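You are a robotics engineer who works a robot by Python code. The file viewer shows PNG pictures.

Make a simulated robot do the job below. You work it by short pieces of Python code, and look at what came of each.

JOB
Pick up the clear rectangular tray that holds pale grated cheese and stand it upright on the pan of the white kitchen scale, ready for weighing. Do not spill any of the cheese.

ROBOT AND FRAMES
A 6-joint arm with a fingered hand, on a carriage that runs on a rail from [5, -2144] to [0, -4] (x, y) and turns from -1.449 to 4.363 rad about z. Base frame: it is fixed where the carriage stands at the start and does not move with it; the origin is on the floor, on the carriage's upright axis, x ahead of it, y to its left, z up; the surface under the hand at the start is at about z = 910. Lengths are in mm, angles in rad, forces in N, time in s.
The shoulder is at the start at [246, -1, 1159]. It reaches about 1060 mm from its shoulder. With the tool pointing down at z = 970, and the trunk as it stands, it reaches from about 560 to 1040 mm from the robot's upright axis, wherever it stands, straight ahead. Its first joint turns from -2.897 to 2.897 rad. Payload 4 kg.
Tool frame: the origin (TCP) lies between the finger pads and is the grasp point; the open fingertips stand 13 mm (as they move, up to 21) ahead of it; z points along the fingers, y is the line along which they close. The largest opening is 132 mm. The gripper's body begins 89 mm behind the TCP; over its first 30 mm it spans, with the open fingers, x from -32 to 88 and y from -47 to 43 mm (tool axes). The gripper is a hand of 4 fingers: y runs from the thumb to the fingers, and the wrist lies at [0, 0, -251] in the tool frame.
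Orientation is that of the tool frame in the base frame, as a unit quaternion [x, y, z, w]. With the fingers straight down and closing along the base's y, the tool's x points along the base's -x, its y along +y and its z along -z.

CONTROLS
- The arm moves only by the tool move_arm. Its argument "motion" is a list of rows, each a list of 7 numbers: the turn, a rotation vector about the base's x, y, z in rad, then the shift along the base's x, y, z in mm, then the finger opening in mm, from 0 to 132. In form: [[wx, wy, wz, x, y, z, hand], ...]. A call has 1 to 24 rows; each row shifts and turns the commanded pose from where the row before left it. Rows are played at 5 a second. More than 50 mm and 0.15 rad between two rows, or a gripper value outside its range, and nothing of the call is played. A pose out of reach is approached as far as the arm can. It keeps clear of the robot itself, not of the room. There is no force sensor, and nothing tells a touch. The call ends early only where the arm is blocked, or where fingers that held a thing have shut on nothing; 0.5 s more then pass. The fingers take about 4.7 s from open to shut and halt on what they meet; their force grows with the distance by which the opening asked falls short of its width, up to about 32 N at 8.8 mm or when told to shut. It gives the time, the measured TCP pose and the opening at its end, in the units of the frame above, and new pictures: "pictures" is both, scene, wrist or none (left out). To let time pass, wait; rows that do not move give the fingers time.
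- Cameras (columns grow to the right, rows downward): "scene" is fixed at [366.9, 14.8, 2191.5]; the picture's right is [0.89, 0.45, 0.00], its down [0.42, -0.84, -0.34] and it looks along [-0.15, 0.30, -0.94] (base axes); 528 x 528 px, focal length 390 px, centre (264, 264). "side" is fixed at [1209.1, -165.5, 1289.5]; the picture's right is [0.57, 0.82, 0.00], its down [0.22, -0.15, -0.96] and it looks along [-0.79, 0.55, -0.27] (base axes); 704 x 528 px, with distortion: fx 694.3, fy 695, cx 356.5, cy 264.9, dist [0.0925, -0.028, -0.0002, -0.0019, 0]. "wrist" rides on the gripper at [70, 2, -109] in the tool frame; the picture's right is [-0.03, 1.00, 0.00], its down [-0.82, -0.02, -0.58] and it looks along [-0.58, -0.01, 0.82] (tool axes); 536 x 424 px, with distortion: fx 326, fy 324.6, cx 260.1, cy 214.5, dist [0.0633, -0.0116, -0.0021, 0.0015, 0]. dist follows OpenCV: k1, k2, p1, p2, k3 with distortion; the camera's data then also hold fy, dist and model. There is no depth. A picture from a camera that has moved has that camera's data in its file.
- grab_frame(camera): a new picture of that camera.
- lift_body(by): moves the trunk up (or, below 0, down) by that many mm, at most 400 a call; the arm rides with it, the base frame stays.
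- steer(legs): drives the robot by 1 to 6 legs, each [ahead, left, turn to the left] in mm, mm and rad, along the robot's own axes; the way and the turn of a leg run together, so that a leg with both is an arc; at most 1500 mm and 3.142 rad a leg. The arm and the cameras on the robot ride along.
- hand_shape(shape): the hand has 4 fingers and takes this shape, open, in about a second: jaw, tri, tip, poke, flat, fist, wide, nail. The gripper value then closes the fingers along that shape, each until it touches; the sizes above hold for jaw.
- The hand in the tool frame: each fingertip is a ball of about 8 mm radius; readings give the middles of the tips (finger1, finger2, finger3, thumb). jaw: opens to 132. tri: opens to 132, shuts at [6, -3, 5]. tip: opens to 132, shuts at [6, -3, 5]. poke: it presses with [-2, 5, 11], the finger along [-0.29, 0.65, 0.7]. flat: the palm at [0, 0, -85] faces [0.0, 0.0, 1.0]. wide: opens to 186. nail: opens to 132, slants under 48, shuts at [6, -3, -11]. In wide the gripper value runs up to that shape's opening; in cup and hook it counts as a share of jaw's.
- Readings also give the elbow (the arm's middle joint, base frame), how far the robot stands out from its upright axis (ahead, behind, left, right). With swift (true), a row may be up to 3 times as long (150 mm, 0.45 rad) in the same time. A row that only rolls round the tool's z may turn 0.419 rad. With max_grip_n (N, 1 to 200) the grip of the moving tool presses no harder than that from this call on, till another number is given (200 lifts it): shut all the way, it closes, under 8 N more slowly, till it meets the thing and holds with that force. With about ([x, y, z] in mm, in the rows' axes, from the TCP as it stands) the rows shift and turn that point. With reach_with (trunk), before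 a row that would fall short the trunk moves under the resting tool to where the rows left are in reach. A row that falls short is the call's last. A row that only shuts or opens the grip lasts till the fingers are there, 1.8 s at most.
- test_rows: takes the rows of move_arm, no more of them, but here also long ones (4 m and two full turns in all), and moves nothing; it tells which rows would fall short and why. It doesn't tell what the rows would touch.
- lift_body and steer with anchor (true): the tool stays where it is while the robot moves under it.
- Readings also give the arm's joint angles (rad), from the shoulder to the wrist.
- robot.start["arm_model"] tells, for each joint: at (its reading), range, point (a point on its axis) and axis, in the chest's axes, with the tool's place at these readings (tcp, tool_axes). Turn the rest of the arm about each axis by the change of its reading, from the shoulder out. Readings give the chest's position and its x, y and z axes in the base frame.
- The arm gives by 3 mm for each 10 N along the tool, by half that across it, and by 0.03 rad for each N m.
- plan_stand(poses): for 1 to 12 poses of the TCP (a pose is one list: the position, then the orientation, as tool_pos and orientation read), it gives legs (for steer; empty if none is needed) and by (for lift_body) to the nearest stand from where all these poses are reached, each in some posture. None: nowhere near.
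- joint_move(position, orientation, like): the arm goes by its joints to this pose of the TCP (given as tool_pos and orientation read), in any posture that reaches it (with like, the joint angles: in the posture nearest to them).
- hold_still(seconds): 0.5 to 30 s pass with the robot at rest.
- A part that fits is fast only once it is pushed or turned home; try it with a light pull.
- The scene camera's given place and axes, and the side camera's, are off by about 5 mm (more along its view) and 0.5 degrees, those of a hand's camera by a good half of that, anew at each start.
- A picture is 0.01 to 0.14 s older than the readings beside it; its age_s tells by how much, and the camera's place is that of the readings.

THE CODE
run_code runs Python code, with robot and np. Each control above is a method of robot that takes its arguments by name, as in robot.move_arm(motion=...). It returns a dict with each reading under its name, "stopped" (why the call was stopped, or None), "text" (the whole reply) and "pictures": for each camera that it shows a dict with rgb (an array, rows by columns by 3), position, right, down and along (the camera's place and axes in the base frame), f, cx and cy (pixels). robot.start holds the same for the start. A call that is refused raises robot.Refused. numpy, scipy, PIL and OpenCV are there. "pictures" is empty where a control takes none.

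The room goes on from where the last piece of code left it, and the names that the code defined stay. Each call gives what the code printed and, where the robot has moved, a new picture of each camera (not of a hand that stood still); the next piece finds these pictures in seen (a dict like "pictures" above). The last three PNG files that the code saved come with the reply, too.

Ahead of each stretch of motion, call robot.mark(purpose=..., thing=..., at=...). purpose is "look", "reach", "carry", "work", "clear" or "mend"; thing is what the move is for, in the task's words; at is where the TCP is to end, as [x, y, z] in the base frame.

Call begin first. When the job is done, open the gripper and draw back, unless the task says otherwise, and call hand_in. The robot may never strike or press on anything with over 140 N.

Request:
begin()

```text
The code runs in /workdir/runs/start0.
t: 0.0
tool_pos: [631.1, 401.6, 1182.0]
orientation: [-0.001, 1.0, 0.0, 0.0]
grip_width: 131.9
shape: jaw
fingertips: [[18.1, 73.9, 5.4], [-17.6, 74.5, 4.9], [-17.8, -74.0, 5.4], [17.8, -73.9, 5.7]]
joint angles: [-0.808, 0.38, 0.0, 1.58, 0.0, 1.183, -0.763]
elbow: [380.0, 141.8, 1536.2]
trunk travel left (down, up): [-474.0, 154.0]
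robot x, y, heading: [-0.4, 1.8, -0.001]
stands out: [690.0, 300.0, 486.0, 2374.0]
chest position: [246.1, -1.4, 1158.5]
chest axes: [[1.0, 0.0, 0.0], [0.0, 1.0, 0.0], [0.0, 0.0, 1.0]]
at 0 s; pictures: scene, wrist, side
```

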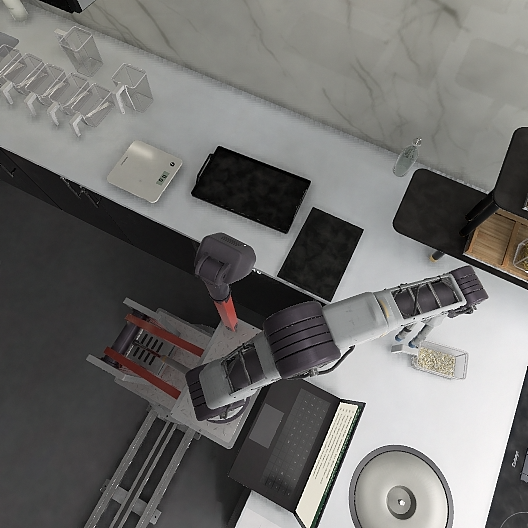

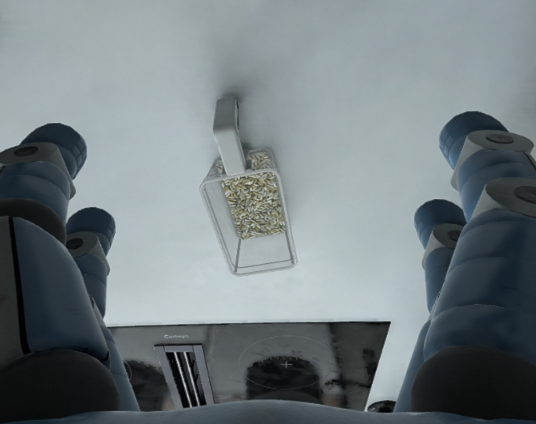

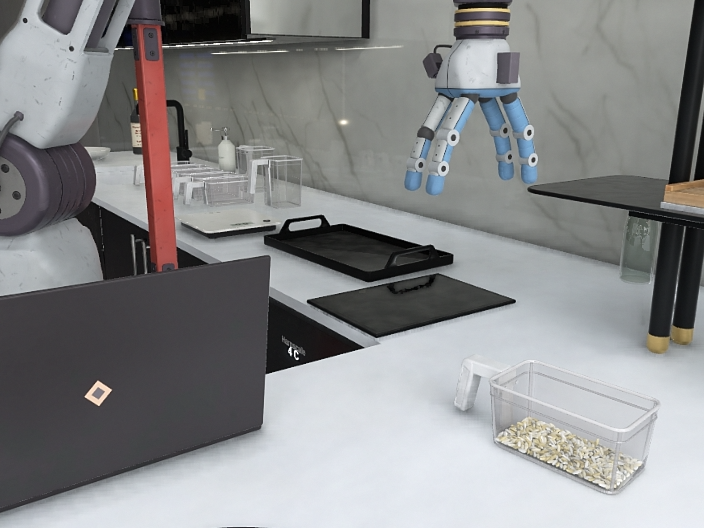

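```python
import pprint
s=robot.start
for k,v in s.items():
    if k!='pictures': print(k, v)
for c,p in s['pictures'].items():
    print(c,{k:v for k,v in p.items() if k!='rgb'})
from PIL import Image
def crop(p,box,sc,name):
    im=Image.fromarray(p['rgb'] if isinstance(p,dict) else p).crop(box)
    im=im.resize((im.width*sc,im.height*sc),Image.BICUBIC); im.save(name)
P=s['pictures']
crop(P['scene'],(80,110,220,230),7,'a.png')
crop(P['side'],(440,335,680,510),5,'b.png')
crop(P['wrist'],(180,80,320,290),5,'c.png')
```

```text
stopped None
text t: 0.0
tool_pos: [631.1, 401.6, 1182.0]
orientation: [-0.001, 1.0, 0.0, 0.0]
grip_width: 131.9
shape: jaw
fingertips: [[18.1, 73.9, 5.4], [-17.6, 74.5, 4.9], [-17.8, -74.0, 5.4], [17.8, -73.9, 5.7]]
joint angles: [-0.808, 0.38, 0.0, 1.58, 0.0, 1.183, -0.763]
elbow: [380.0, 141.8, 1536.2]
trunk travel left (down, up): [-474.0, 154.0]
robot x, y, heading: [-0.4, 1.8, -0.001]
stands out: [690.0, 300.0, 486.0, 2374.0]
chest position: [246.1, -1.4, 1158.5]
chest axes: [[1.0, 0.0, 0.0], [0.0, 1.0, 0.0], [0.0, 0.0, 1.0]]
t 0.0
tool_pos [631.1, 401.6, 1182.0]
orientation [-0.001, 1.0, 0.0, 0.0]
grip_width 131.9
shape jaw
fingertips [[18.1, 73.9, 5.4], [-17.6, 74.5, 4.9], [-17.8, -74.0, 5.4], [17.8, -73.9, 5.7]]
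joint angles [-0.808, 0.38, 0.0, 1.58, 0.0, 1.183, -0.763]
elbow [380.0, 141.8, 1536.2]
trunk travel left (down, up) [-474.0, 154.0]
robot x, y, heading [-0.4, 1.8, -0.001]
stands out [690.0, 300.0, 486.0, 2374.0]
chest position [246.1, -1.4, 1158.5]
chest axes [[1.0, 0.0, 0.0], [0.0, 1.0, 0.0], [0.0, 0.0, 1.0]]
arm_model {'at': [-0.80896, 0.38013, 0.0, 1.57882, 0.0, 1.18264, -0.76201], 'range': [[-2.86234, 2.86234], [-1.46608, 2.05949], [0.0, 0.0], [0.03491, 2.56563], [-2.86234, 2.86234], [-2.00713, 2.00713], [-3.00197, 3.00197]], 'point': [[0.0, 0.0, -162.5], [0.0, 0.0, 0.0], [32.6, 34.1, 118.1], [134.2, 140.7, 378.9], [221.6, 232.3, 370.4], [385.0, 403.5, 273.7], [385.0, 403.5, 203.7]], 'axis': [[0.0, 0.0, -1.0], [-0.7235, 0.6903, 0.0], [0.0, 0.0, 0.0], [-0.7235, 0.6903, 0.0], [0.639, 0.6697, -0.3784], [-0.7235, 0.6903, -0.0001], [0.0001, 0.0, -1.0]], 'slides': [False, False, False, False, False, False, False], 'tcp': [385.0, 403.5, 22.3], 'tool_axes': [[-1.0, -0.0001, -0.0001], [-0.0001, 1.0, 0.0], [0.0001, 0.0, -1.0]]}
scene {'position': array([ 366.9,   14.8, 2191.5]), 'right': array([0.8919, 0.4523, 0.    ]), 'down': array([ 0.425 , -0.8382, -0.3418]), 'along': array([-0.1546,  0.3049, -0.9398]), 'f': 389.5, 'cx': 264.0, 'cy': 264.0, 'age_s': 0.049}
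wrist {'position': array([ 559.4,  403.5, 1288.4]), 'right': array([ 0.0253,  0.9997, -0.0013]), 'down': array([ 0.8161, -0.0199,  0.5776]), 'along': array([ 0.5774, -0.0156, -0.8164]), 'f': 326.0, 'cx': 260.1, 'cy': 214.5, 'fy': 324.6, 'dist': array([ 0.0633, -0.0116, -0.0021,  0.0015,  0.    ]), 'model': 'radial', 'age_s': 0.038}
side {'position': array([1209.1, -165.5, 1289.5]), 'right': array([0.572 , 0.8203, 0.    ]), 'down': array([ 0.2205, -0.1537, -0.9632]), 'along': array([-0.7901,  0.551 , -0.2688]), 'f': 694.3, 'cx': 356.5, 'cy': 264.9, 'fy': 695.0, 'dist': array([ 0.0925, -0.028 , -0.0002, -0.0019,  0.    ]), 'model': 'radial', 'age_s': 0.029}
at 0 s; pictures: a.png, b.png, c.png
```

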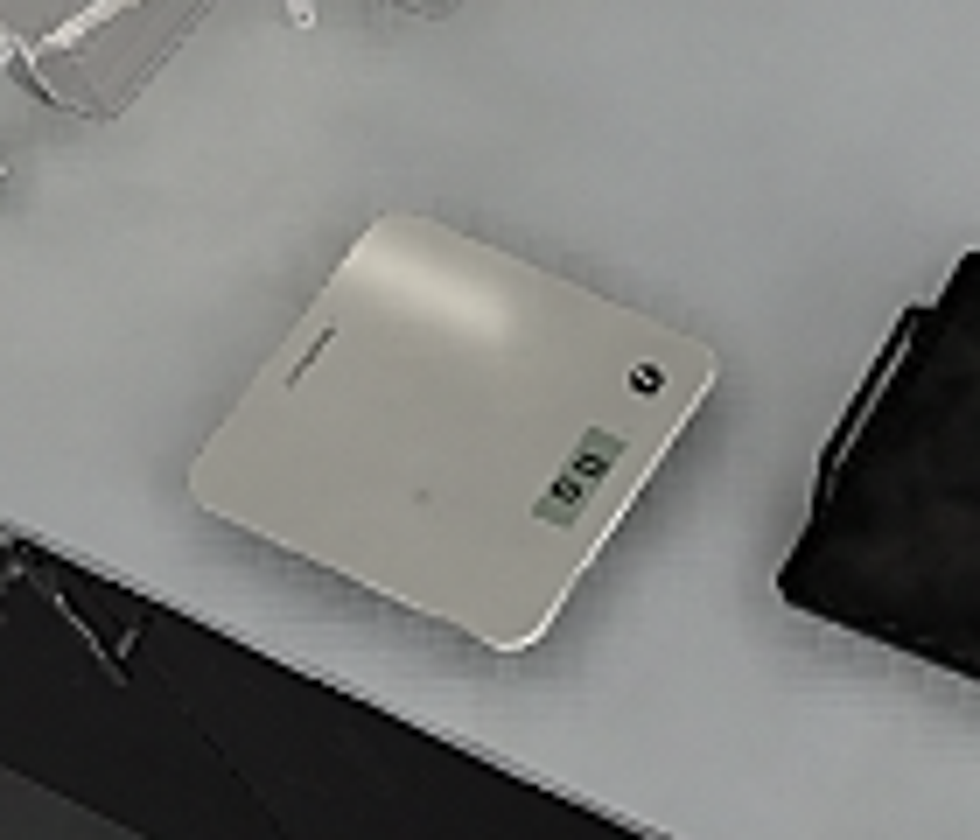

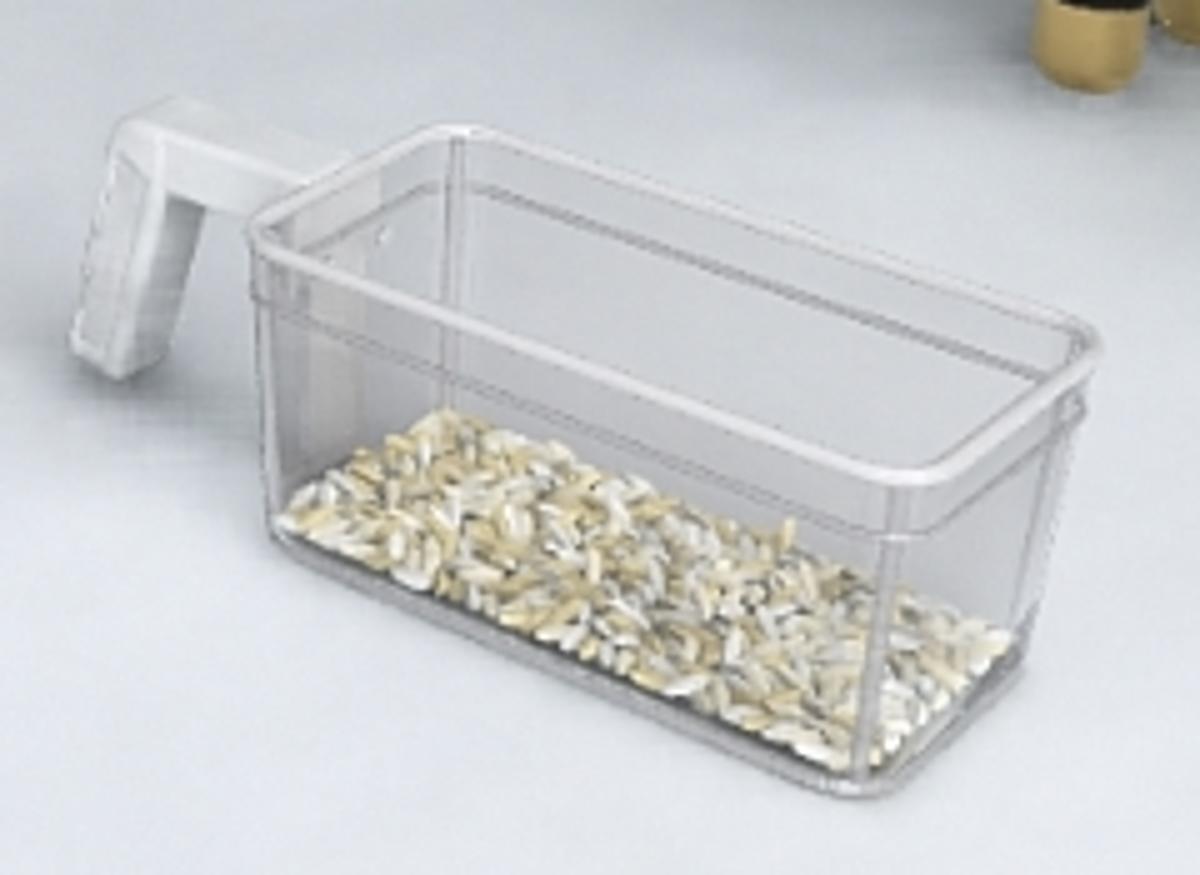

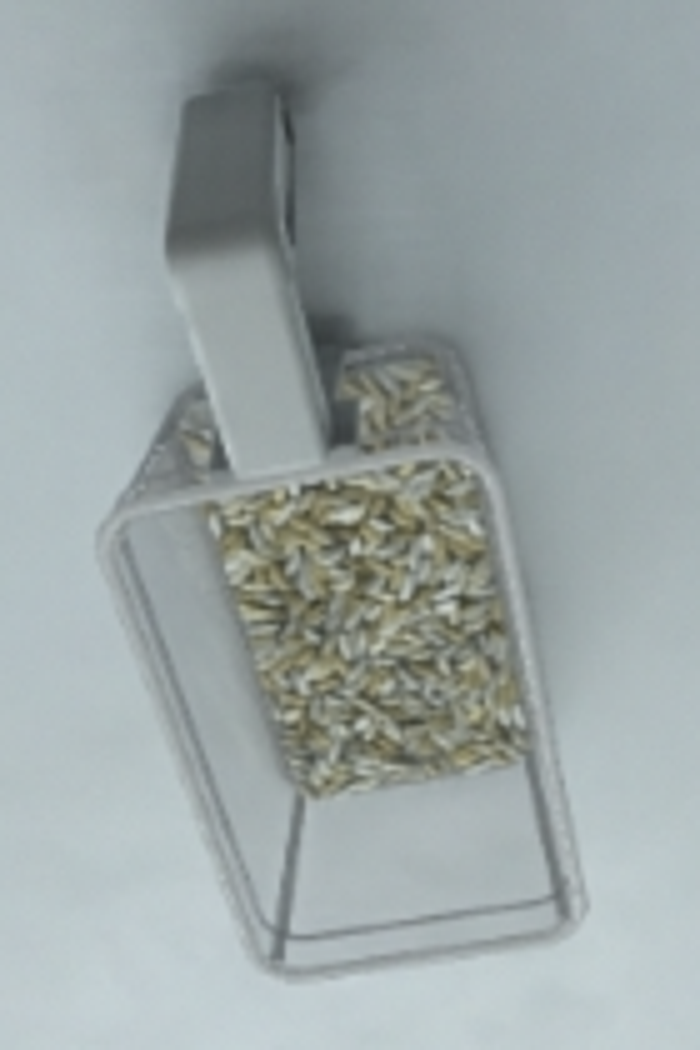

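```python
import cv2
from scipy.spatial.transform import Rotation as R
def ray(p,uv):
    fy=p.get('fy',p['f'])
    K=np.array([[p['f'],0,p['cx']],[0,fy,p['cy']],[0,0,1.]])
    d=np.array(p.get('dist',np.zeros(5)),float)
    x,y=cv2.undistortPoints(np.array([[uv]],float),K,d)[0,0]
    v=x*p['right']+y*p['down']+p['along']
    return np.array(p['position'],float),v/np.linalg.norm(v)
def atz(p,uv,z):
    o,v=ray(p,uv); return o+v*(z-o[2])/v[2]
def proj(p,X):
    X=np.atleast_2d(np.array(X,float))-p['position']
    c=np.stack([X@p['right'],X@p['down'],X@p['along']],1)
    fy=p.get('fy',p['f'])
    K=np.array([[p['f'],0,p['cx']],[0,fy,p['cy']],[0,0,1.]])
    return cv2.projectPoints(c,np.zeros(3),np.zeros(3),K,np.array(p.get('dist',np.zeros(5)),float))[0][:,0]
def tri(*obs):
    A=np.zeros((3,3));b=np.zeros(3);rs=[]
    for p,uv in obs:
        o,v=ray(p,uv);M=np.eye(3)-np.outer(v,v);A+=M;b+=M@o;rs.append((o,M))
    X=np.linalg.solve(A,b)
    return X,[round(float(np.linalg.norm(M@(X-o))),1) for o,M in rs]
np.set_printoptions(precision=1,suppress=True)
sd=lambda x,y:(440+x/5-.5,335+y/5-.5)
wr=lambda x,y:(180+x/5-.5,80+y/5-.5)
for n,a,b in [('rim -x -y',(252,228),(105,525)),('rim -x +y',(455,127),(485,452)),('rim +x +y',(1098,335),(583,930)),('rim +x -y',(915,482),(272,975)),('handle top -y',(135,120),(170,258)),('handle top +y',(180,97),(278,245)),('bottom -x -y',(272,540),(190,390))]:
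    print(n,tri((P['side'],sd(*a)),(P['wrist'],wr(*b))))
for a in [(272,545),(860,800),(1028,665)]: print(atz(P['side'],sd(*a),910))
crop(P['scene'],(0,0,170,150),6,'a.png')
crop(P['scene'],(380,120,528,400),4,'b.png')
crop(P['side'],(150,120,350,270),6,'c.png')
```

```text
rim -x -y (array([737.9, 333.3, 976.8]), [0.2, 0.2])
rim -x +y (array([722.1, 415.6, 974.3]), [1.3, 1.3])
rim +x +y (array([862.1, 441.3, 975.5]), [2.4, 2.4])
rim +x -y (array([878.2, 358.9, 975.6]), [1.2, 1.2])
handle top -y (array([679.1, 354.7, 975. ]), [1.2, 1.2])
handle top +y (array([675.7, 374.9, 974.7]), [0.7, 0.7])
bottom -x -y (array([740.3, 343.1, 902.6]), [0.7, 0.7])
[750.4 331.1 910. ]
[874.7 355.1 910. ]
[864.9 421.5 910. ]
at 0 s; pictures: a.png, b.png, c.png
```

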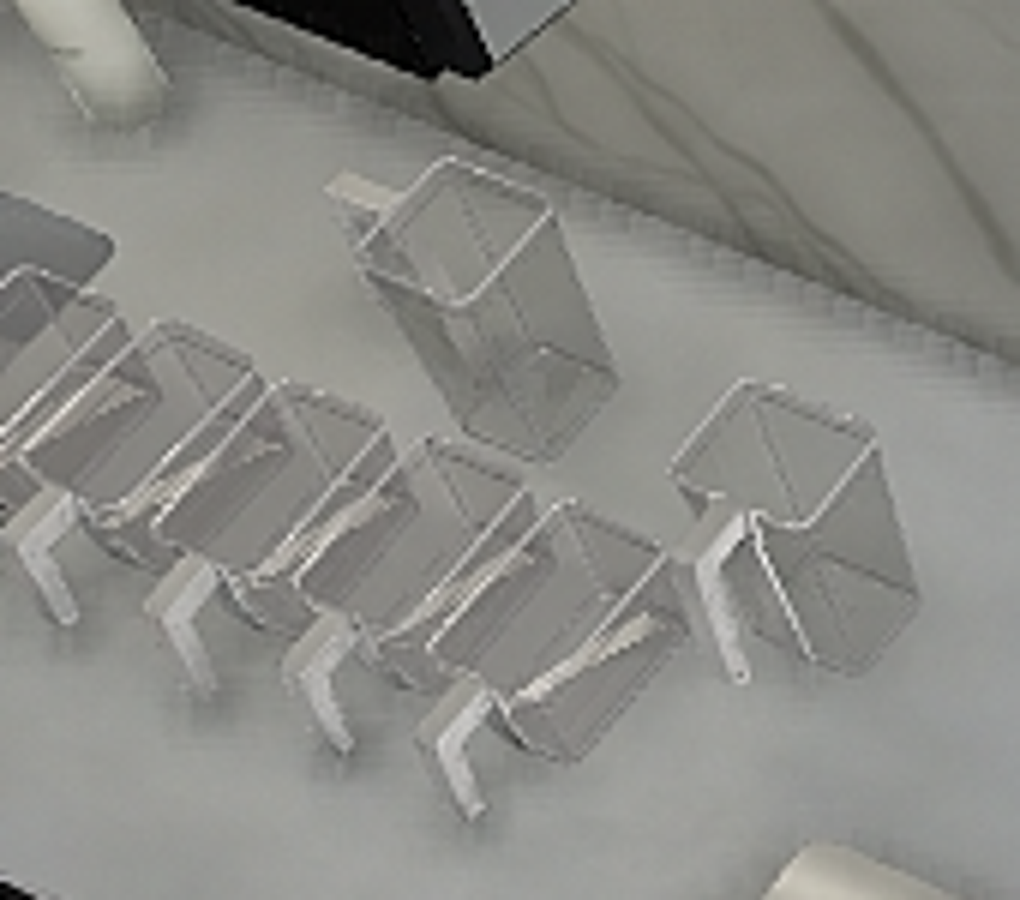

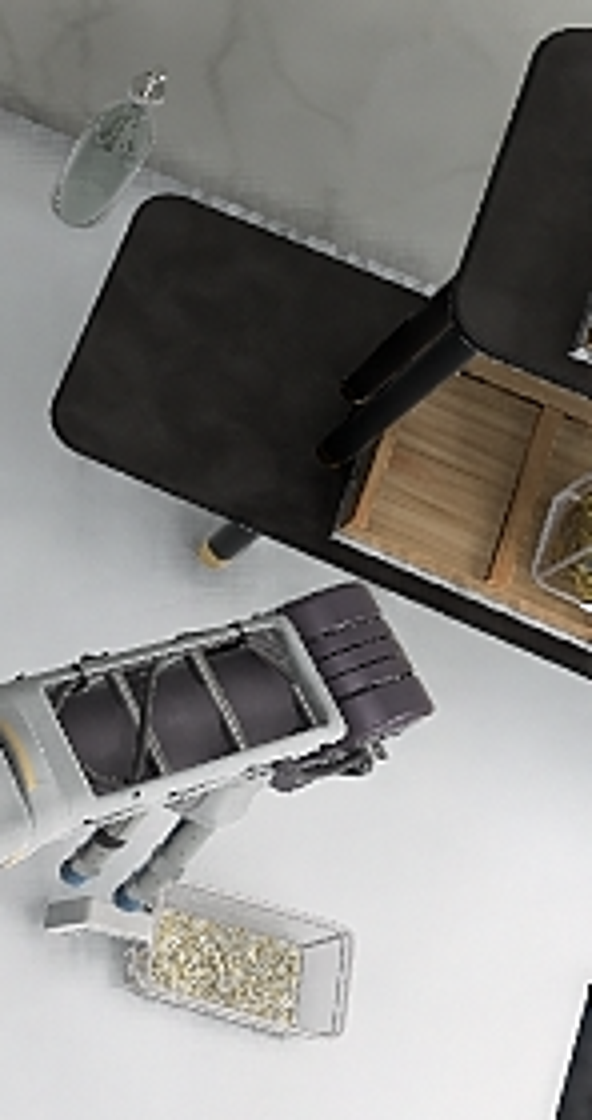

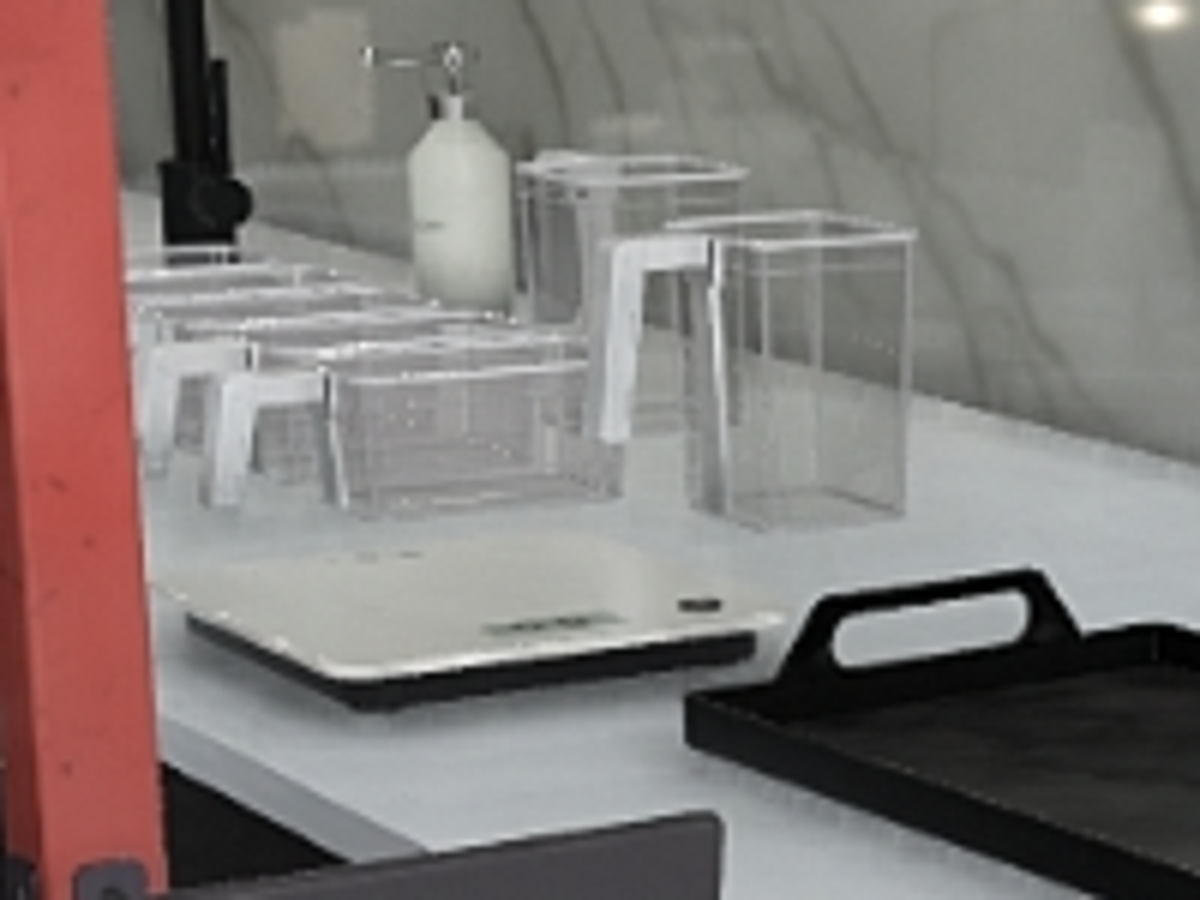

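```python
sc=lambda x,y:(80+x/7-.5,110+y/7-.5)
s2=lambda x,y:(150+x/6-.5,120+y/6-.5)
for n,a,b in [('button',(647,379),(699,605)),('display',(580,477),(555,624)),('corner +x -y',(520,648),(345,674)),('corner +x +y',(717,362),(780,620)),('logo',(311,357),(388,556)),('corner -x+y',(395,212),(590,533))]:
    print(n,tri((P['scene'],sc(*a)),(P['side'],s2(*b))))
for z in (925,930,935):
    print(z,[atz(P['scene'],sc(*a),z) for a in [(525,665),(728,355),(390,198),(175,490)]])
print('head',tri((P['scene'],(222,297)),(P['side'],(147,20))))
print('post',tri((P['scene'],(232,325)),(P['side'],(165,265))))
print('laptop top corner',tri((P['scene'],(365,402)),(P['side'],(270,256))))
print('shelf corner',tri((P['scene'],(394,229)),(P['side'],(528,188))))
print('board corner',tri((P['scene'],(331,301)),(P['side'],(378,335))),tri((P['scene'],(364,229)),(P['side'],(516,300))),tri((P['scene'],(277,275)),(P['side'],(307,301))))
print('shelf leg',tri((P['scene'],(433,259)),(P['side'],(657,349))))
crop(P['scene'],(80,200,380,500),4,'a.png')
crop(P['side'],(0,0,352,320),3,'b.png')
```

```text
button (array([-339.2,  632.7,  924.2]), [2.0, 2.0])
display (array([-338.5,  564.7,  924.2]), [3.3, 3.3])
corner +x -y (array([-313.1,  462.5,  921.2]), [2.8, 2.8])
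corner +x +y (array([-313.9,  659.7,  919.4]), [0.1, 0.1])
logo (array([-509.9,  564.9,  924.1]), [5.3, 5.3])
corner -x+y (array([-523.8,  668.9,  920.6]), [6.3, 6.3])
925 [array([-304.1,  451.1,  925. ]), array([-307.9,  663.6,  925. ]), array([-530.2,  667.1,  925. ]), array([-528.5,  456. ,  925. ])]
930 [array([-301.5,  449.4,  930. ]), array([-305.2,  661. ,  930. ]), array([-526.6,  664.5,  930. ]), array([-525. ,  454.2,  930. ])]
935 [array([-298.8,  447.7,  935. ]), array([-302.5,  658.5,  935. ]), array([-523.1,  661.9,  935. ]), array([-521.5,  452.5,  935. ])]
head (array([ 183.5,  183.5, 1352. ]), [8.7, 8.7])
post (array([174.5, 185. , 995.5]), [6.1, 6.1])
laptop top corner (array([ 600.9,  146.8, 1108.6]), [4.6, 4.6])
shelf corner (array([ 493.5,  646.8, 1115.5]), [3.6, 3.6])
board corner (array([420.7, 419.4, 904.8]), [3.9, 3.9]) (array([419.9, 720.9, 902.8]), [2.8, 2.8]) (array([214.8, 419.6, 902.5]), [2.6, 2.6])
shelf leg (array([682.4, 723.8, 900.7]), [3.0, 3.0])
at 0 s; pictures: a.png, b.png
```

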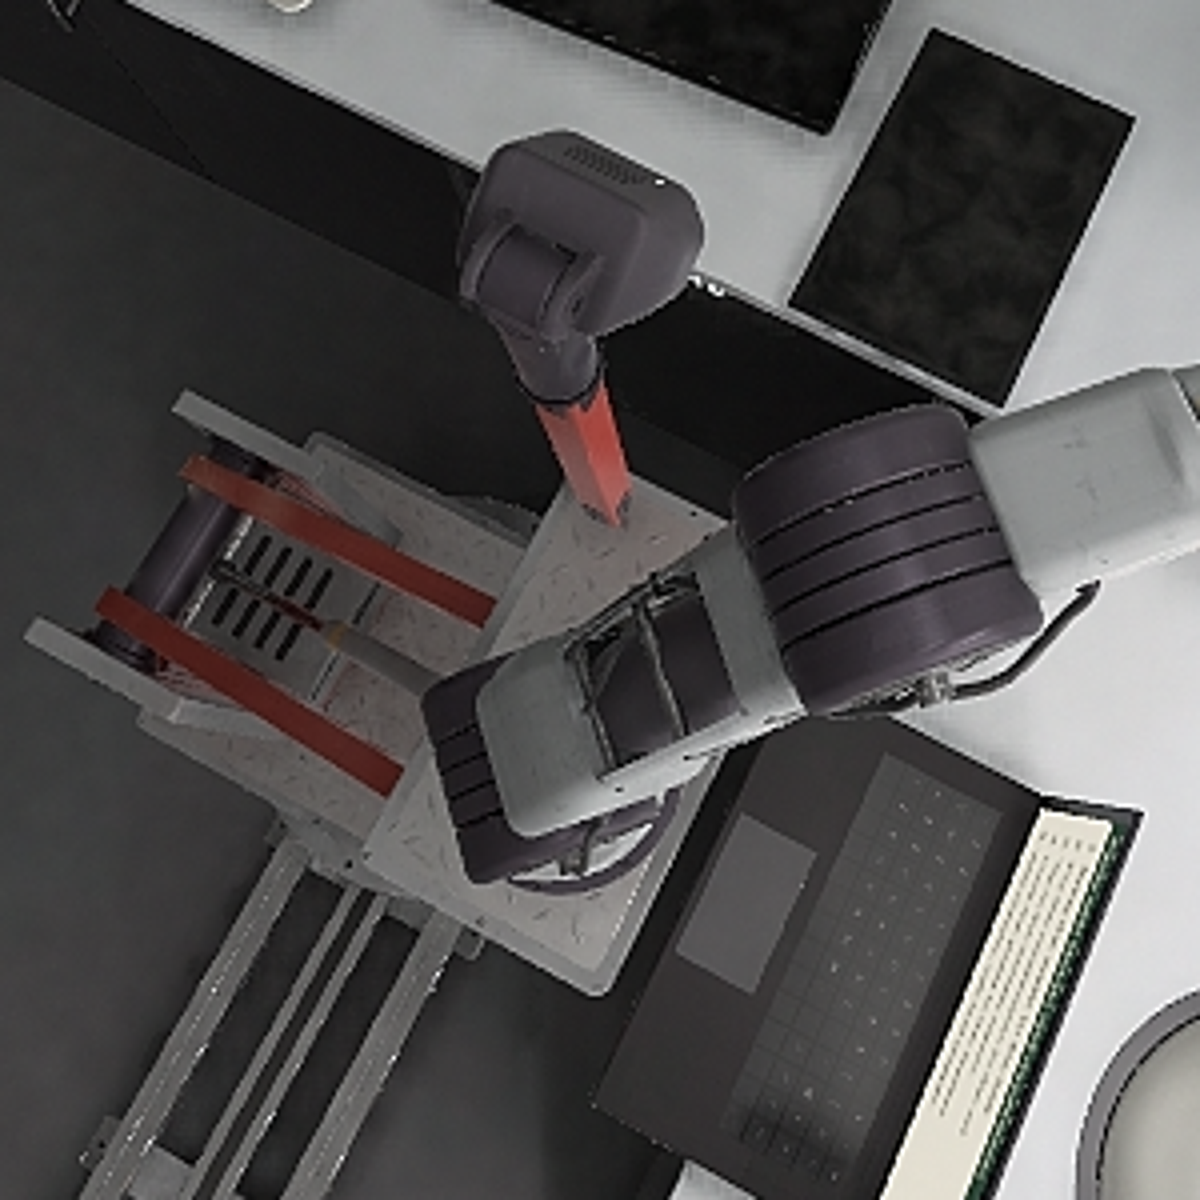

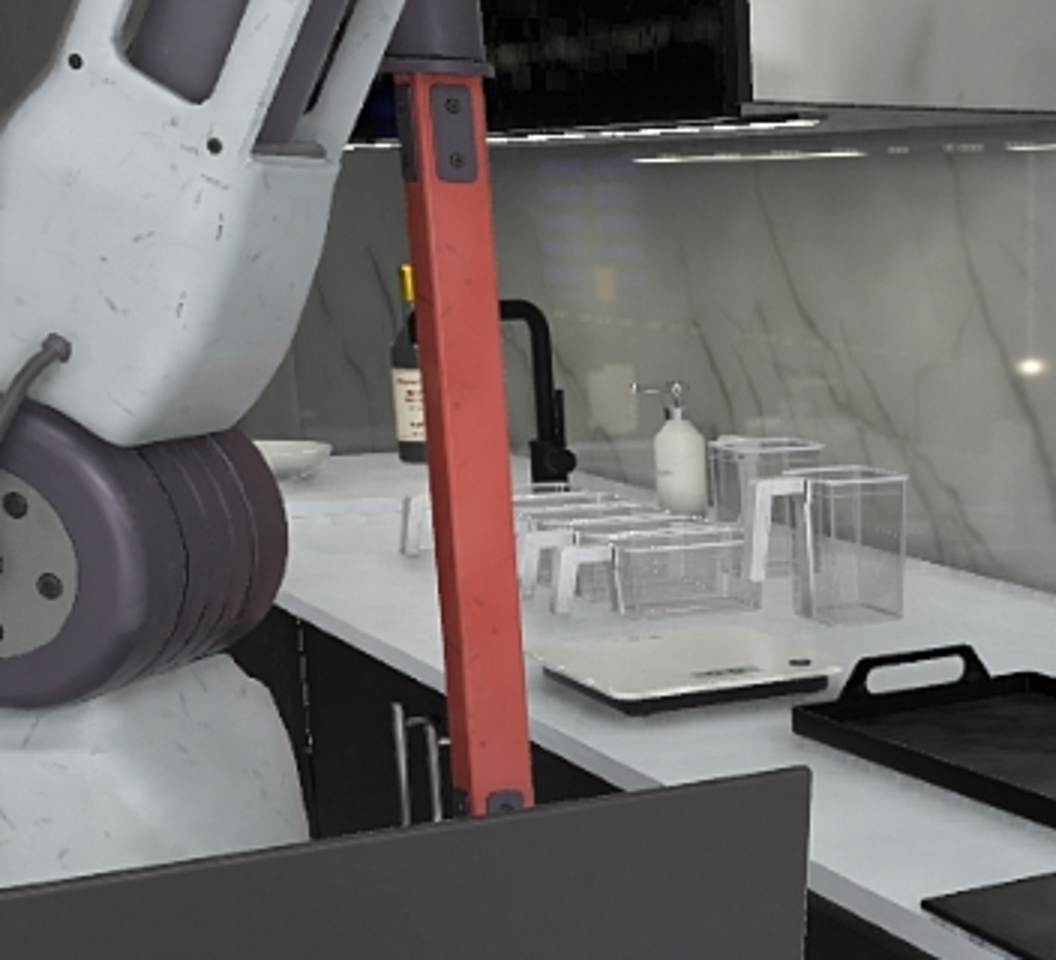

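```python
s3=lambda x,y:(80+x/4-.5,200+y/4-.5)
S=P['scene']
for z in (750,800,850,900,950):
    print(z,'post base',atz(S,s3(605,505),z),'FR',atz(S,s3(605,1000),z),'BR',atz(S,s3(355,862),z),'BL',atz(S,s3(590,455),z),'L',atz(S,s3(735,515),z),'F',atz(S,s3(722,760),z))
print('counter edges',[atz(S,s3(*a),903) for a in [(130,0),(470,165),(800,325),(990,415),(680,1165),(665,1198)]])
print('laptop',[atz(S,s3(*a),915) for a in [(592,1100),(770,720),(1040,797),(900,718)]])
print('rear',[atz(S,s3(*a),z) for a in [(28,635),(180,395)] for z in (300,500,700)])
def quat(yaw):
    return (R.from_euler('z',yaw)*R.from_quat([0,1,0,0])).as_quat().tolist()
for yaw in (0.18,0.18+np.pi/2,np.pi/2,np.pi,2.2):
    print(yaw,robot.plan_stand(poses=[[-430,560,970]+quat(yaw),[-430,560,1100]+quat(yaw)])['text'])
print(robot.plan_stand(poses=[[800,387,950]+quat(.18),[800,387,1100]+quat(.18)])['text'])
print(robot.plan_stand(poses=[[800,387,950]+quat(.18),[-430,560,970]+quat(np.pi/2)])['text'])
```

```text
750 post base [130.  208.3 750. ] FR [ 329.9 -159.   750. ] BR [  85.8 -161.6  750. ] BL [ 94.8 243.5 750. ] L [242.1 254.7 750. ] F [330.1  56.2 750. ]
800 post base [138.2 201.6 800. ] FR [ 331.1 -152.9  800. ] BR [  95.6 -155.5  800. ] BL [104.2 235.6 800. ] L [246.5 246.3 800. ] F [331.4  54.8 800. ]
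850 post base [146.4 194.8 850. ] FR [ 332.4 -146.9  850. ] BR [ 105.3 -149.4  850. ] BL [113.6 227.6 850. ] L [250.8 238.  850. ] F [332.6  53.4 850. ]
900 post base [154.6 188.1 900. ] FR [ 333.7 -140.9  900. ] BR [ 115.1 -143.3  900. ] BL [123.1 219.7 900. ] L [255.1 229.7 900. ] F [333.9  51.9 900. ]
950 post base [162.9 181.4 950. ] FR [ 335.  -134.9  950. ] BR [ 124.8 -137.1  950. ] BL [132.5 211.8 950. ] L [259.5 221.4 950. ] F [335.2  50.5 950. ]
counter edges [array([-469.1,  404.6,  903. ]), array([-100.3,  403.2,  903. ]), array([230.8, 402. , 903. ]), array([409.9, 403.1, 903. ]), array([ 434.4, -211.4,  903. ]), array([ 434.4, -234.8,  903. ])]
laptop [array([ 357.3, -201.4,  915. ]), array([354.3,  95.3, 915. ]), array([566.3, 138.6, 915. ]), array([444.9, 142.9, 915. ])]
rear [array([-480.7, -177.7,  300. ]), array([-391.1, -157.3,  500. ]), array([-301.5, -137. ,  700. ]), array([-484.7,  149.8,  300. ]), array([-394.7,  135.5,  500. ]), array([-304.6,  121.2,  700. ])]
0.18 legs: [[0.0, 0.0, 1.571]]
by: 0.0
1.7507963267948965 legs: [[0.0, 0.0, 1.571]]
by: 0.0
1.5707963267948966 legs: [[0.0, 0.0, 1.571]]
by: 0.0
3.141592653589793 legs: [[0.0, 0.0, 1.571]]
by: 0.0
2.2 legs: [[0.0, 0.0, 1.571]]
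by: 0.0
legs: [[0.0, 0.0, 0.524]]
by: -100.0
legs: [[0.0, 0.0, 1.047]]
by: 0.0
at 0 s; pictures: scene, wrist, side
```

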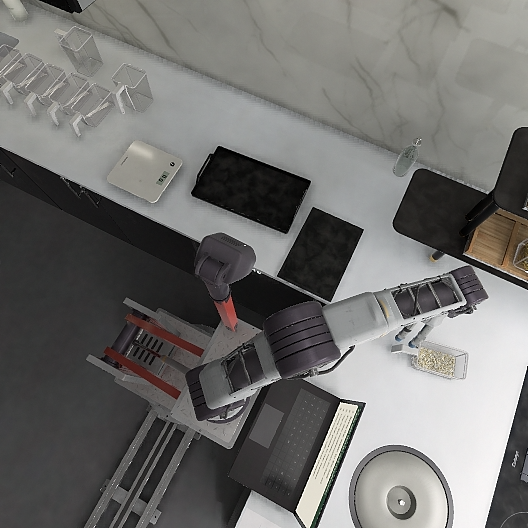

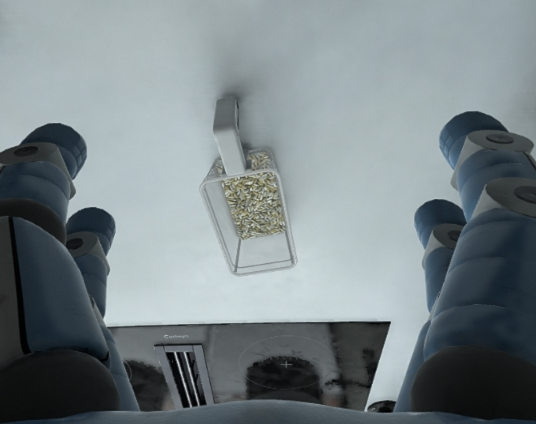

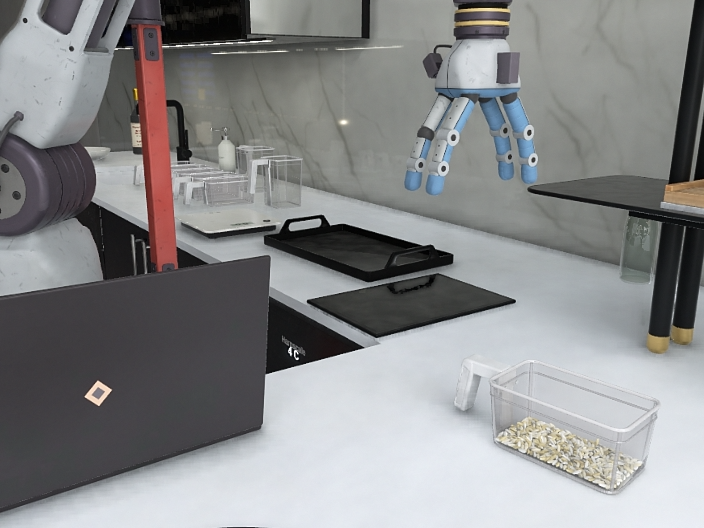

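```python
print(robot.test_rows(motion=[[0,0,.18,160,-16,-130,132],[0,0,0,0,0,-92,132],[0,0,0,0,0,100,132],[0,0,-.18,-268,17,0,132]])['text'])
print('cab',tri((P['scene'],(82,11)),(P['side'],(250,34))))
for z in (1350,1380,1400): print(z,atz(P['side'],(250,34),z),atz(P['side'],(368,37),z),atz(S,(82,11),z))
print('shelf',[atz(S,(380+x/4,120+y/4),1115) for x,y in [(52,410),(58,440),(80,457),(150,200),(330,560)]])
crop(P['side'],(390,0,560,210),5,'a.png')
crop(P['scene'],(380,320,480,400),10,'b.png')
```

```text
every row is in reach
fingertips at the last pose, as now bent (base frame): [[505.0, 478.0, 1054.0], [541.0, 478.0, 1054.0], [541.0, 330.0, 1054.0], [505.0, 330.0, 1054.0]]
cab (array([-592.3,  738.9, 1378.8]), [1.6, 1.6])
1350 [  -5.   445.2 1350. ] [  38.4  678.7 1350. ] [-626.6  762.8 1350. ]
1380 [-607.1  748.  1380. ] [-542.1 1097.3 1380. ] [-591.2  736.1 1380. ]
1400 [-1008.4   949.9  1400. ] [-929.1 1376.4 1400. ] [-567.5  718.3 1400. ]
shelf [array([ 480.7,  663.1, 1115. ]), array([ 493.6,  641.3, 1115. ]), array([ 513.4,  635.5, 1115. ]), array([ 485.3,  875.5, 1115. ]), array([ 706.7,  640.3, 1115. ])]
at 0 s; pictures: scene, wrist, side, a.png, b.png
```

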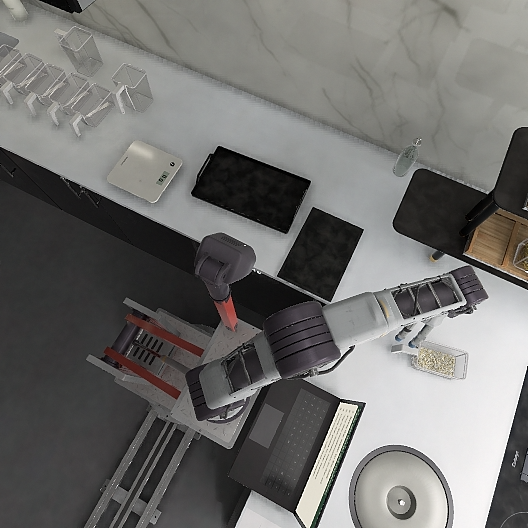

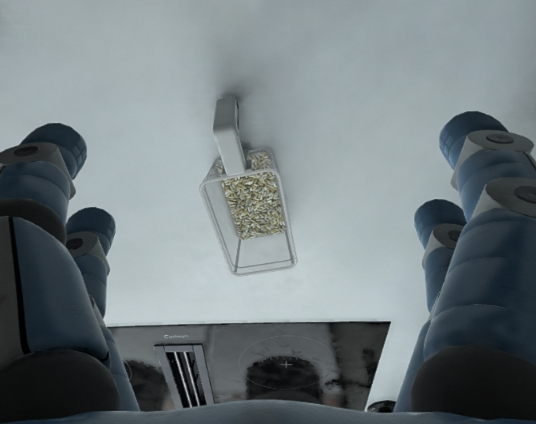

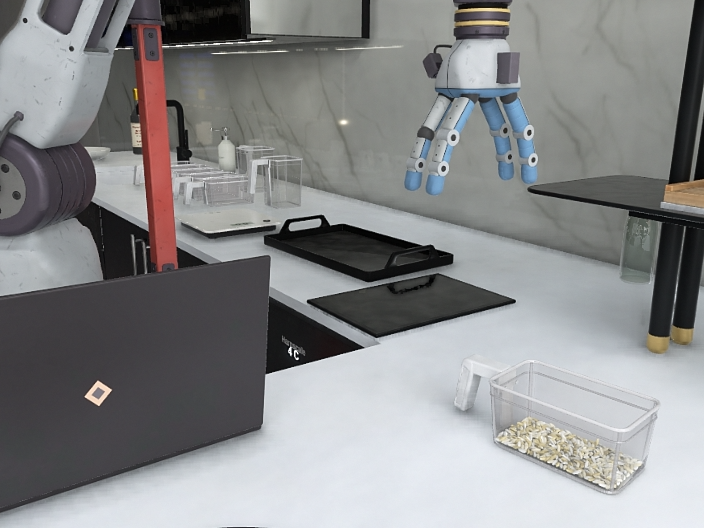

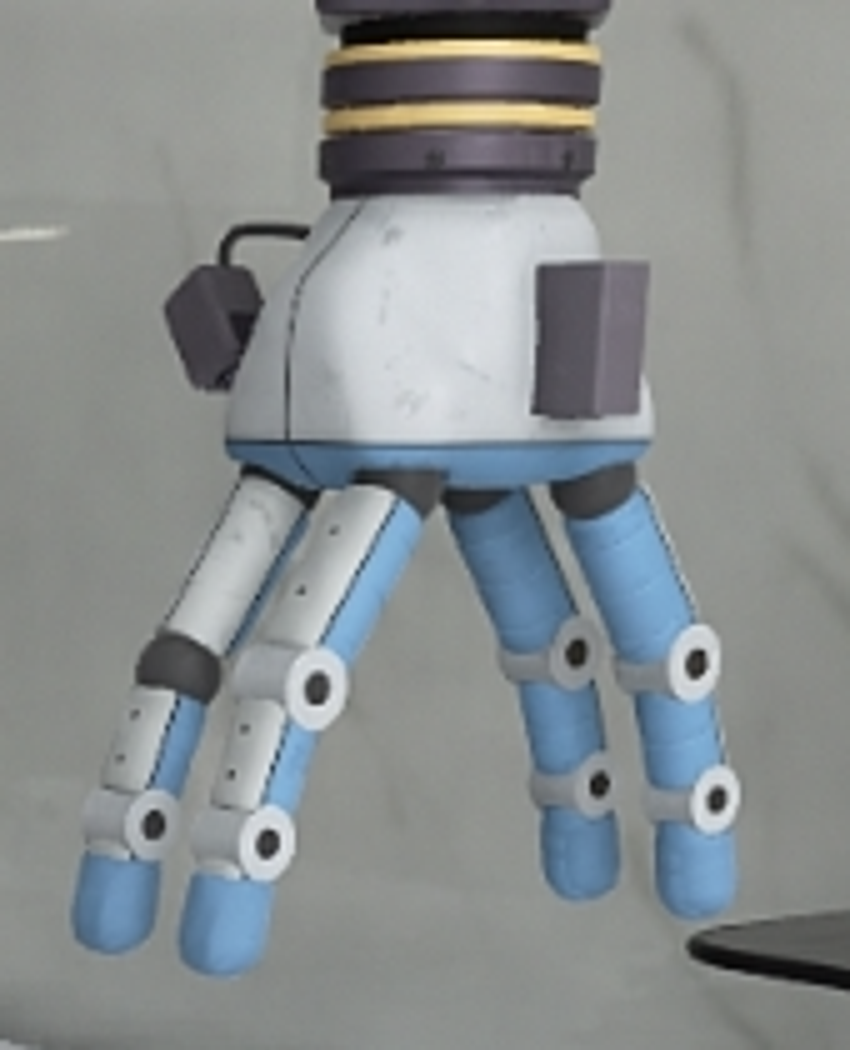

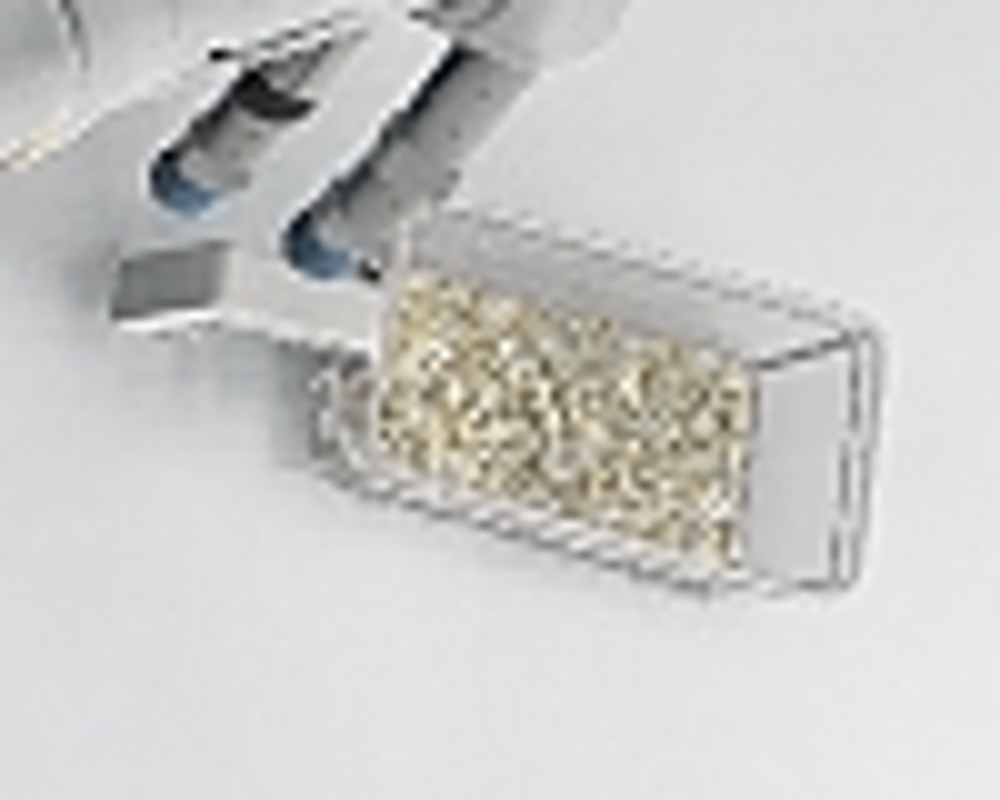

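```python
from math import comb
def bez(pts,t):
    n=len(pts)-1
    return sum(comb(n,i)*t**i*(1-t)**(n-i)*np.array(p,float) for i,p in enumerate(pts))
def rows_to(r,ctrl,q,g0,g1,n):
    pts=[r['tool_pos']]+list(ctrl)
    rv=(R.from_quat(q)*R.from_quat(r['orientation']).inv()).as_rotvec() if q is not None else np.zeros(3)
    u=np.linspace(0,1,n+1); t=u*u*(3-2*u)
    X=[bez(pts,a) for a in t]
    return [[*map(float,rv*(t[i+1]-t[i])),*map(float,X[i+1]-X[i]),float(g0+(g1-g0)*u[i+1])] for i in range(n)]
robot.mark(purpose='reach',thing='clear tray of grated cheese',at=[792,386,958])
rows=rows_to(s,[[792,386,1150],[792,386,1015]],quat(.181),132,116,10)
print(np.array(rows))
r=robot.move_arm(motion=rows,pictures='both'); print(r['text'])
```

```text
[[  0.    0.    0.    8.9  -0.9  -1.9 130.4]
 [  0.    0.    0.   22.8  -2.2  -5.9 128.8]
 [  0.    0.    0.   30.3  -2.9 -10.9 127.2]
 [  0.    0.    0.   31.3  -3.  -16.7 125.6]
 [  0.    0.    0.   27.3  -2.7 -22.5 124. ]
 [  0.    0.    0.   20.3  -2.  -27.  122.4]
 [  0.    0.    0.   12.4  -1.2 -28.8 120.8]
 [  0.    0.    0.    5.8  -0.6 -26.5 119.2]
 [  0.    0.    0.    1.6  -0.2 -19.5 117.6]
 [  0.    0.    0.    0.1  -0.   -7.5 116. ]]
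t: 2.5
tool_pos: [792.2, 388.6, 1014.0]
orientation: [-0.09, 0.996, -0.001, -0.002]
grip_width: 113.2
shape: jaw
fingertips: [[18.6, 61.4, 6.8], [-18.4, 61.0, 7.6], [-18.5, -60.9, 7.3], [17.6, -62.3, 5.5]]
joint angles: [-0.618, 0.791, 0.0, 1.333, 0.0, 1.021, -1.133]
elbow: [514.1, 191.5, 1430.5]
joints allow a turn about the tool's z of: [4.014, -1.745]
trunk travel left (down, up): [-474.0, 154.0]
robot x, y, heading: [-0.4, 1.8, -0.001]
stands out: [854.0, 300.0, 466.0, 2374.0]
chest position: [246.0, -1.4, 1158.6]
chest axes: [[1.0, 0.0, 0.0], [0.0, 1.0, 0.0], [0.0, 0.0, 1.0]]
at 2 s; pictures: scene, wrist, side
```

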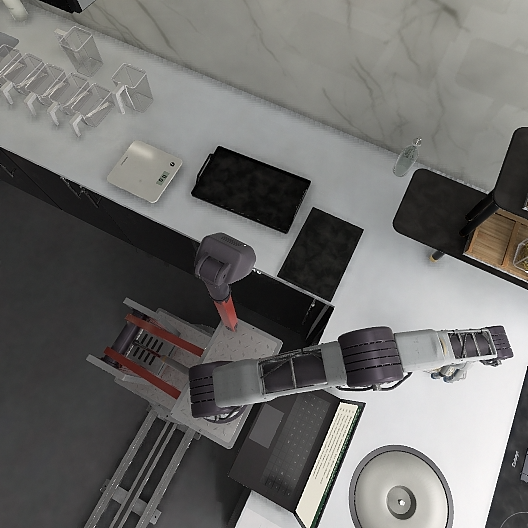

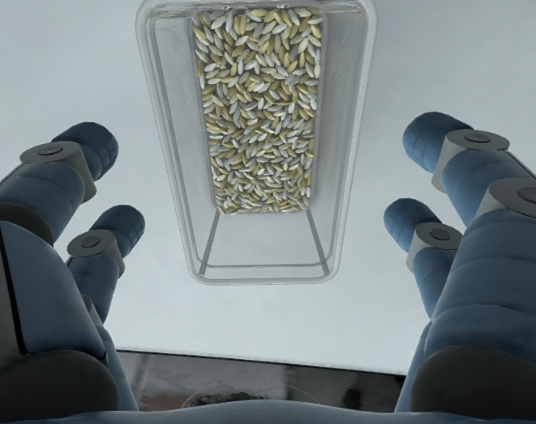

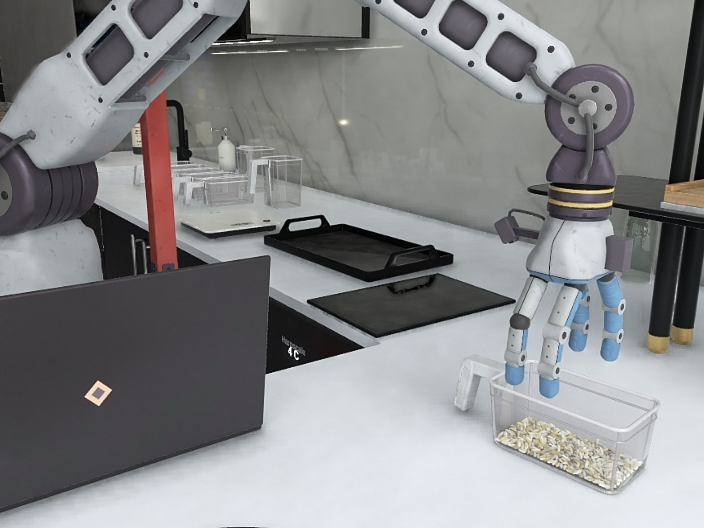

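```python
W=seen['wrist']; W1=W; SD1=seen['side']
print({k:v for k,v in W.items() if k!='rgb'})
Rt=R.from_quat(r['orientation']); T=np.array(r['tool_pos'])
for uv in [(135,25),(160,150),(189,272),(378,20),(358,150),(338,272),(262,285)]:
    X=atz(W,uv,975); print(uv,X,Rt.inv().apply(X-T))
print(tri((W,(193,281)),(P['wrist'],wr(272,975)),(P['side'],sd(915,482))))
print(tri((W,(334,280)),(P['wrist'],wr(583,930)),(P['side'],sd(1098,335))))
crop(W,(110,0,420,310),3,'a.png')
crop(SD1,(440,260,680,510),4,'b.png')
```

```text
{'position': array([ 721.2,  373.8, 1120.9]), 'right': array([-0.2,  1. , -0. ]), 'down': array([0.8, 0.1, 0.6]), 'along': array([ 0.6,  0.1, -0.8]), 'f': 326.0, 'cx': 260.1, 'cy': 214.5, 'fy': 324.6, 'dist': array([ 0.1, -0. , -0. ,  0. ,  0. ]), 'model': 'radial', 'age_s': 0.046}
(135, 25) [742.8 328.5 975. ] [ 59.2 -50.2  39.3]
(160, 150) [793.  336.2 975. ] [  8.4 -51.6  39.1]
(189, 272) [873.4 352.2 975. ] [-73.5 -50.3  38.8]
(378, 20) [727.1 419.2 975. ] [58.3 41.9 39.2]
(358, 150) [778.4 429.5 975. ] [ 6.1 42.7 39. ]
(338, 272) [858.8 443.8 975. ] [-75.6  42.5  38.6]
(262, 285) [878.  399.1 975. ] [-86.4  -5.   38.6]
(array([878.8, 357.2, 976.2]), [2.1, 2.5, 0.8])
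(array([862.6, 441.5, 976.3]), [1.7, 1.6, 3.2])
at 2 s; pictures: a.png, b.png
```

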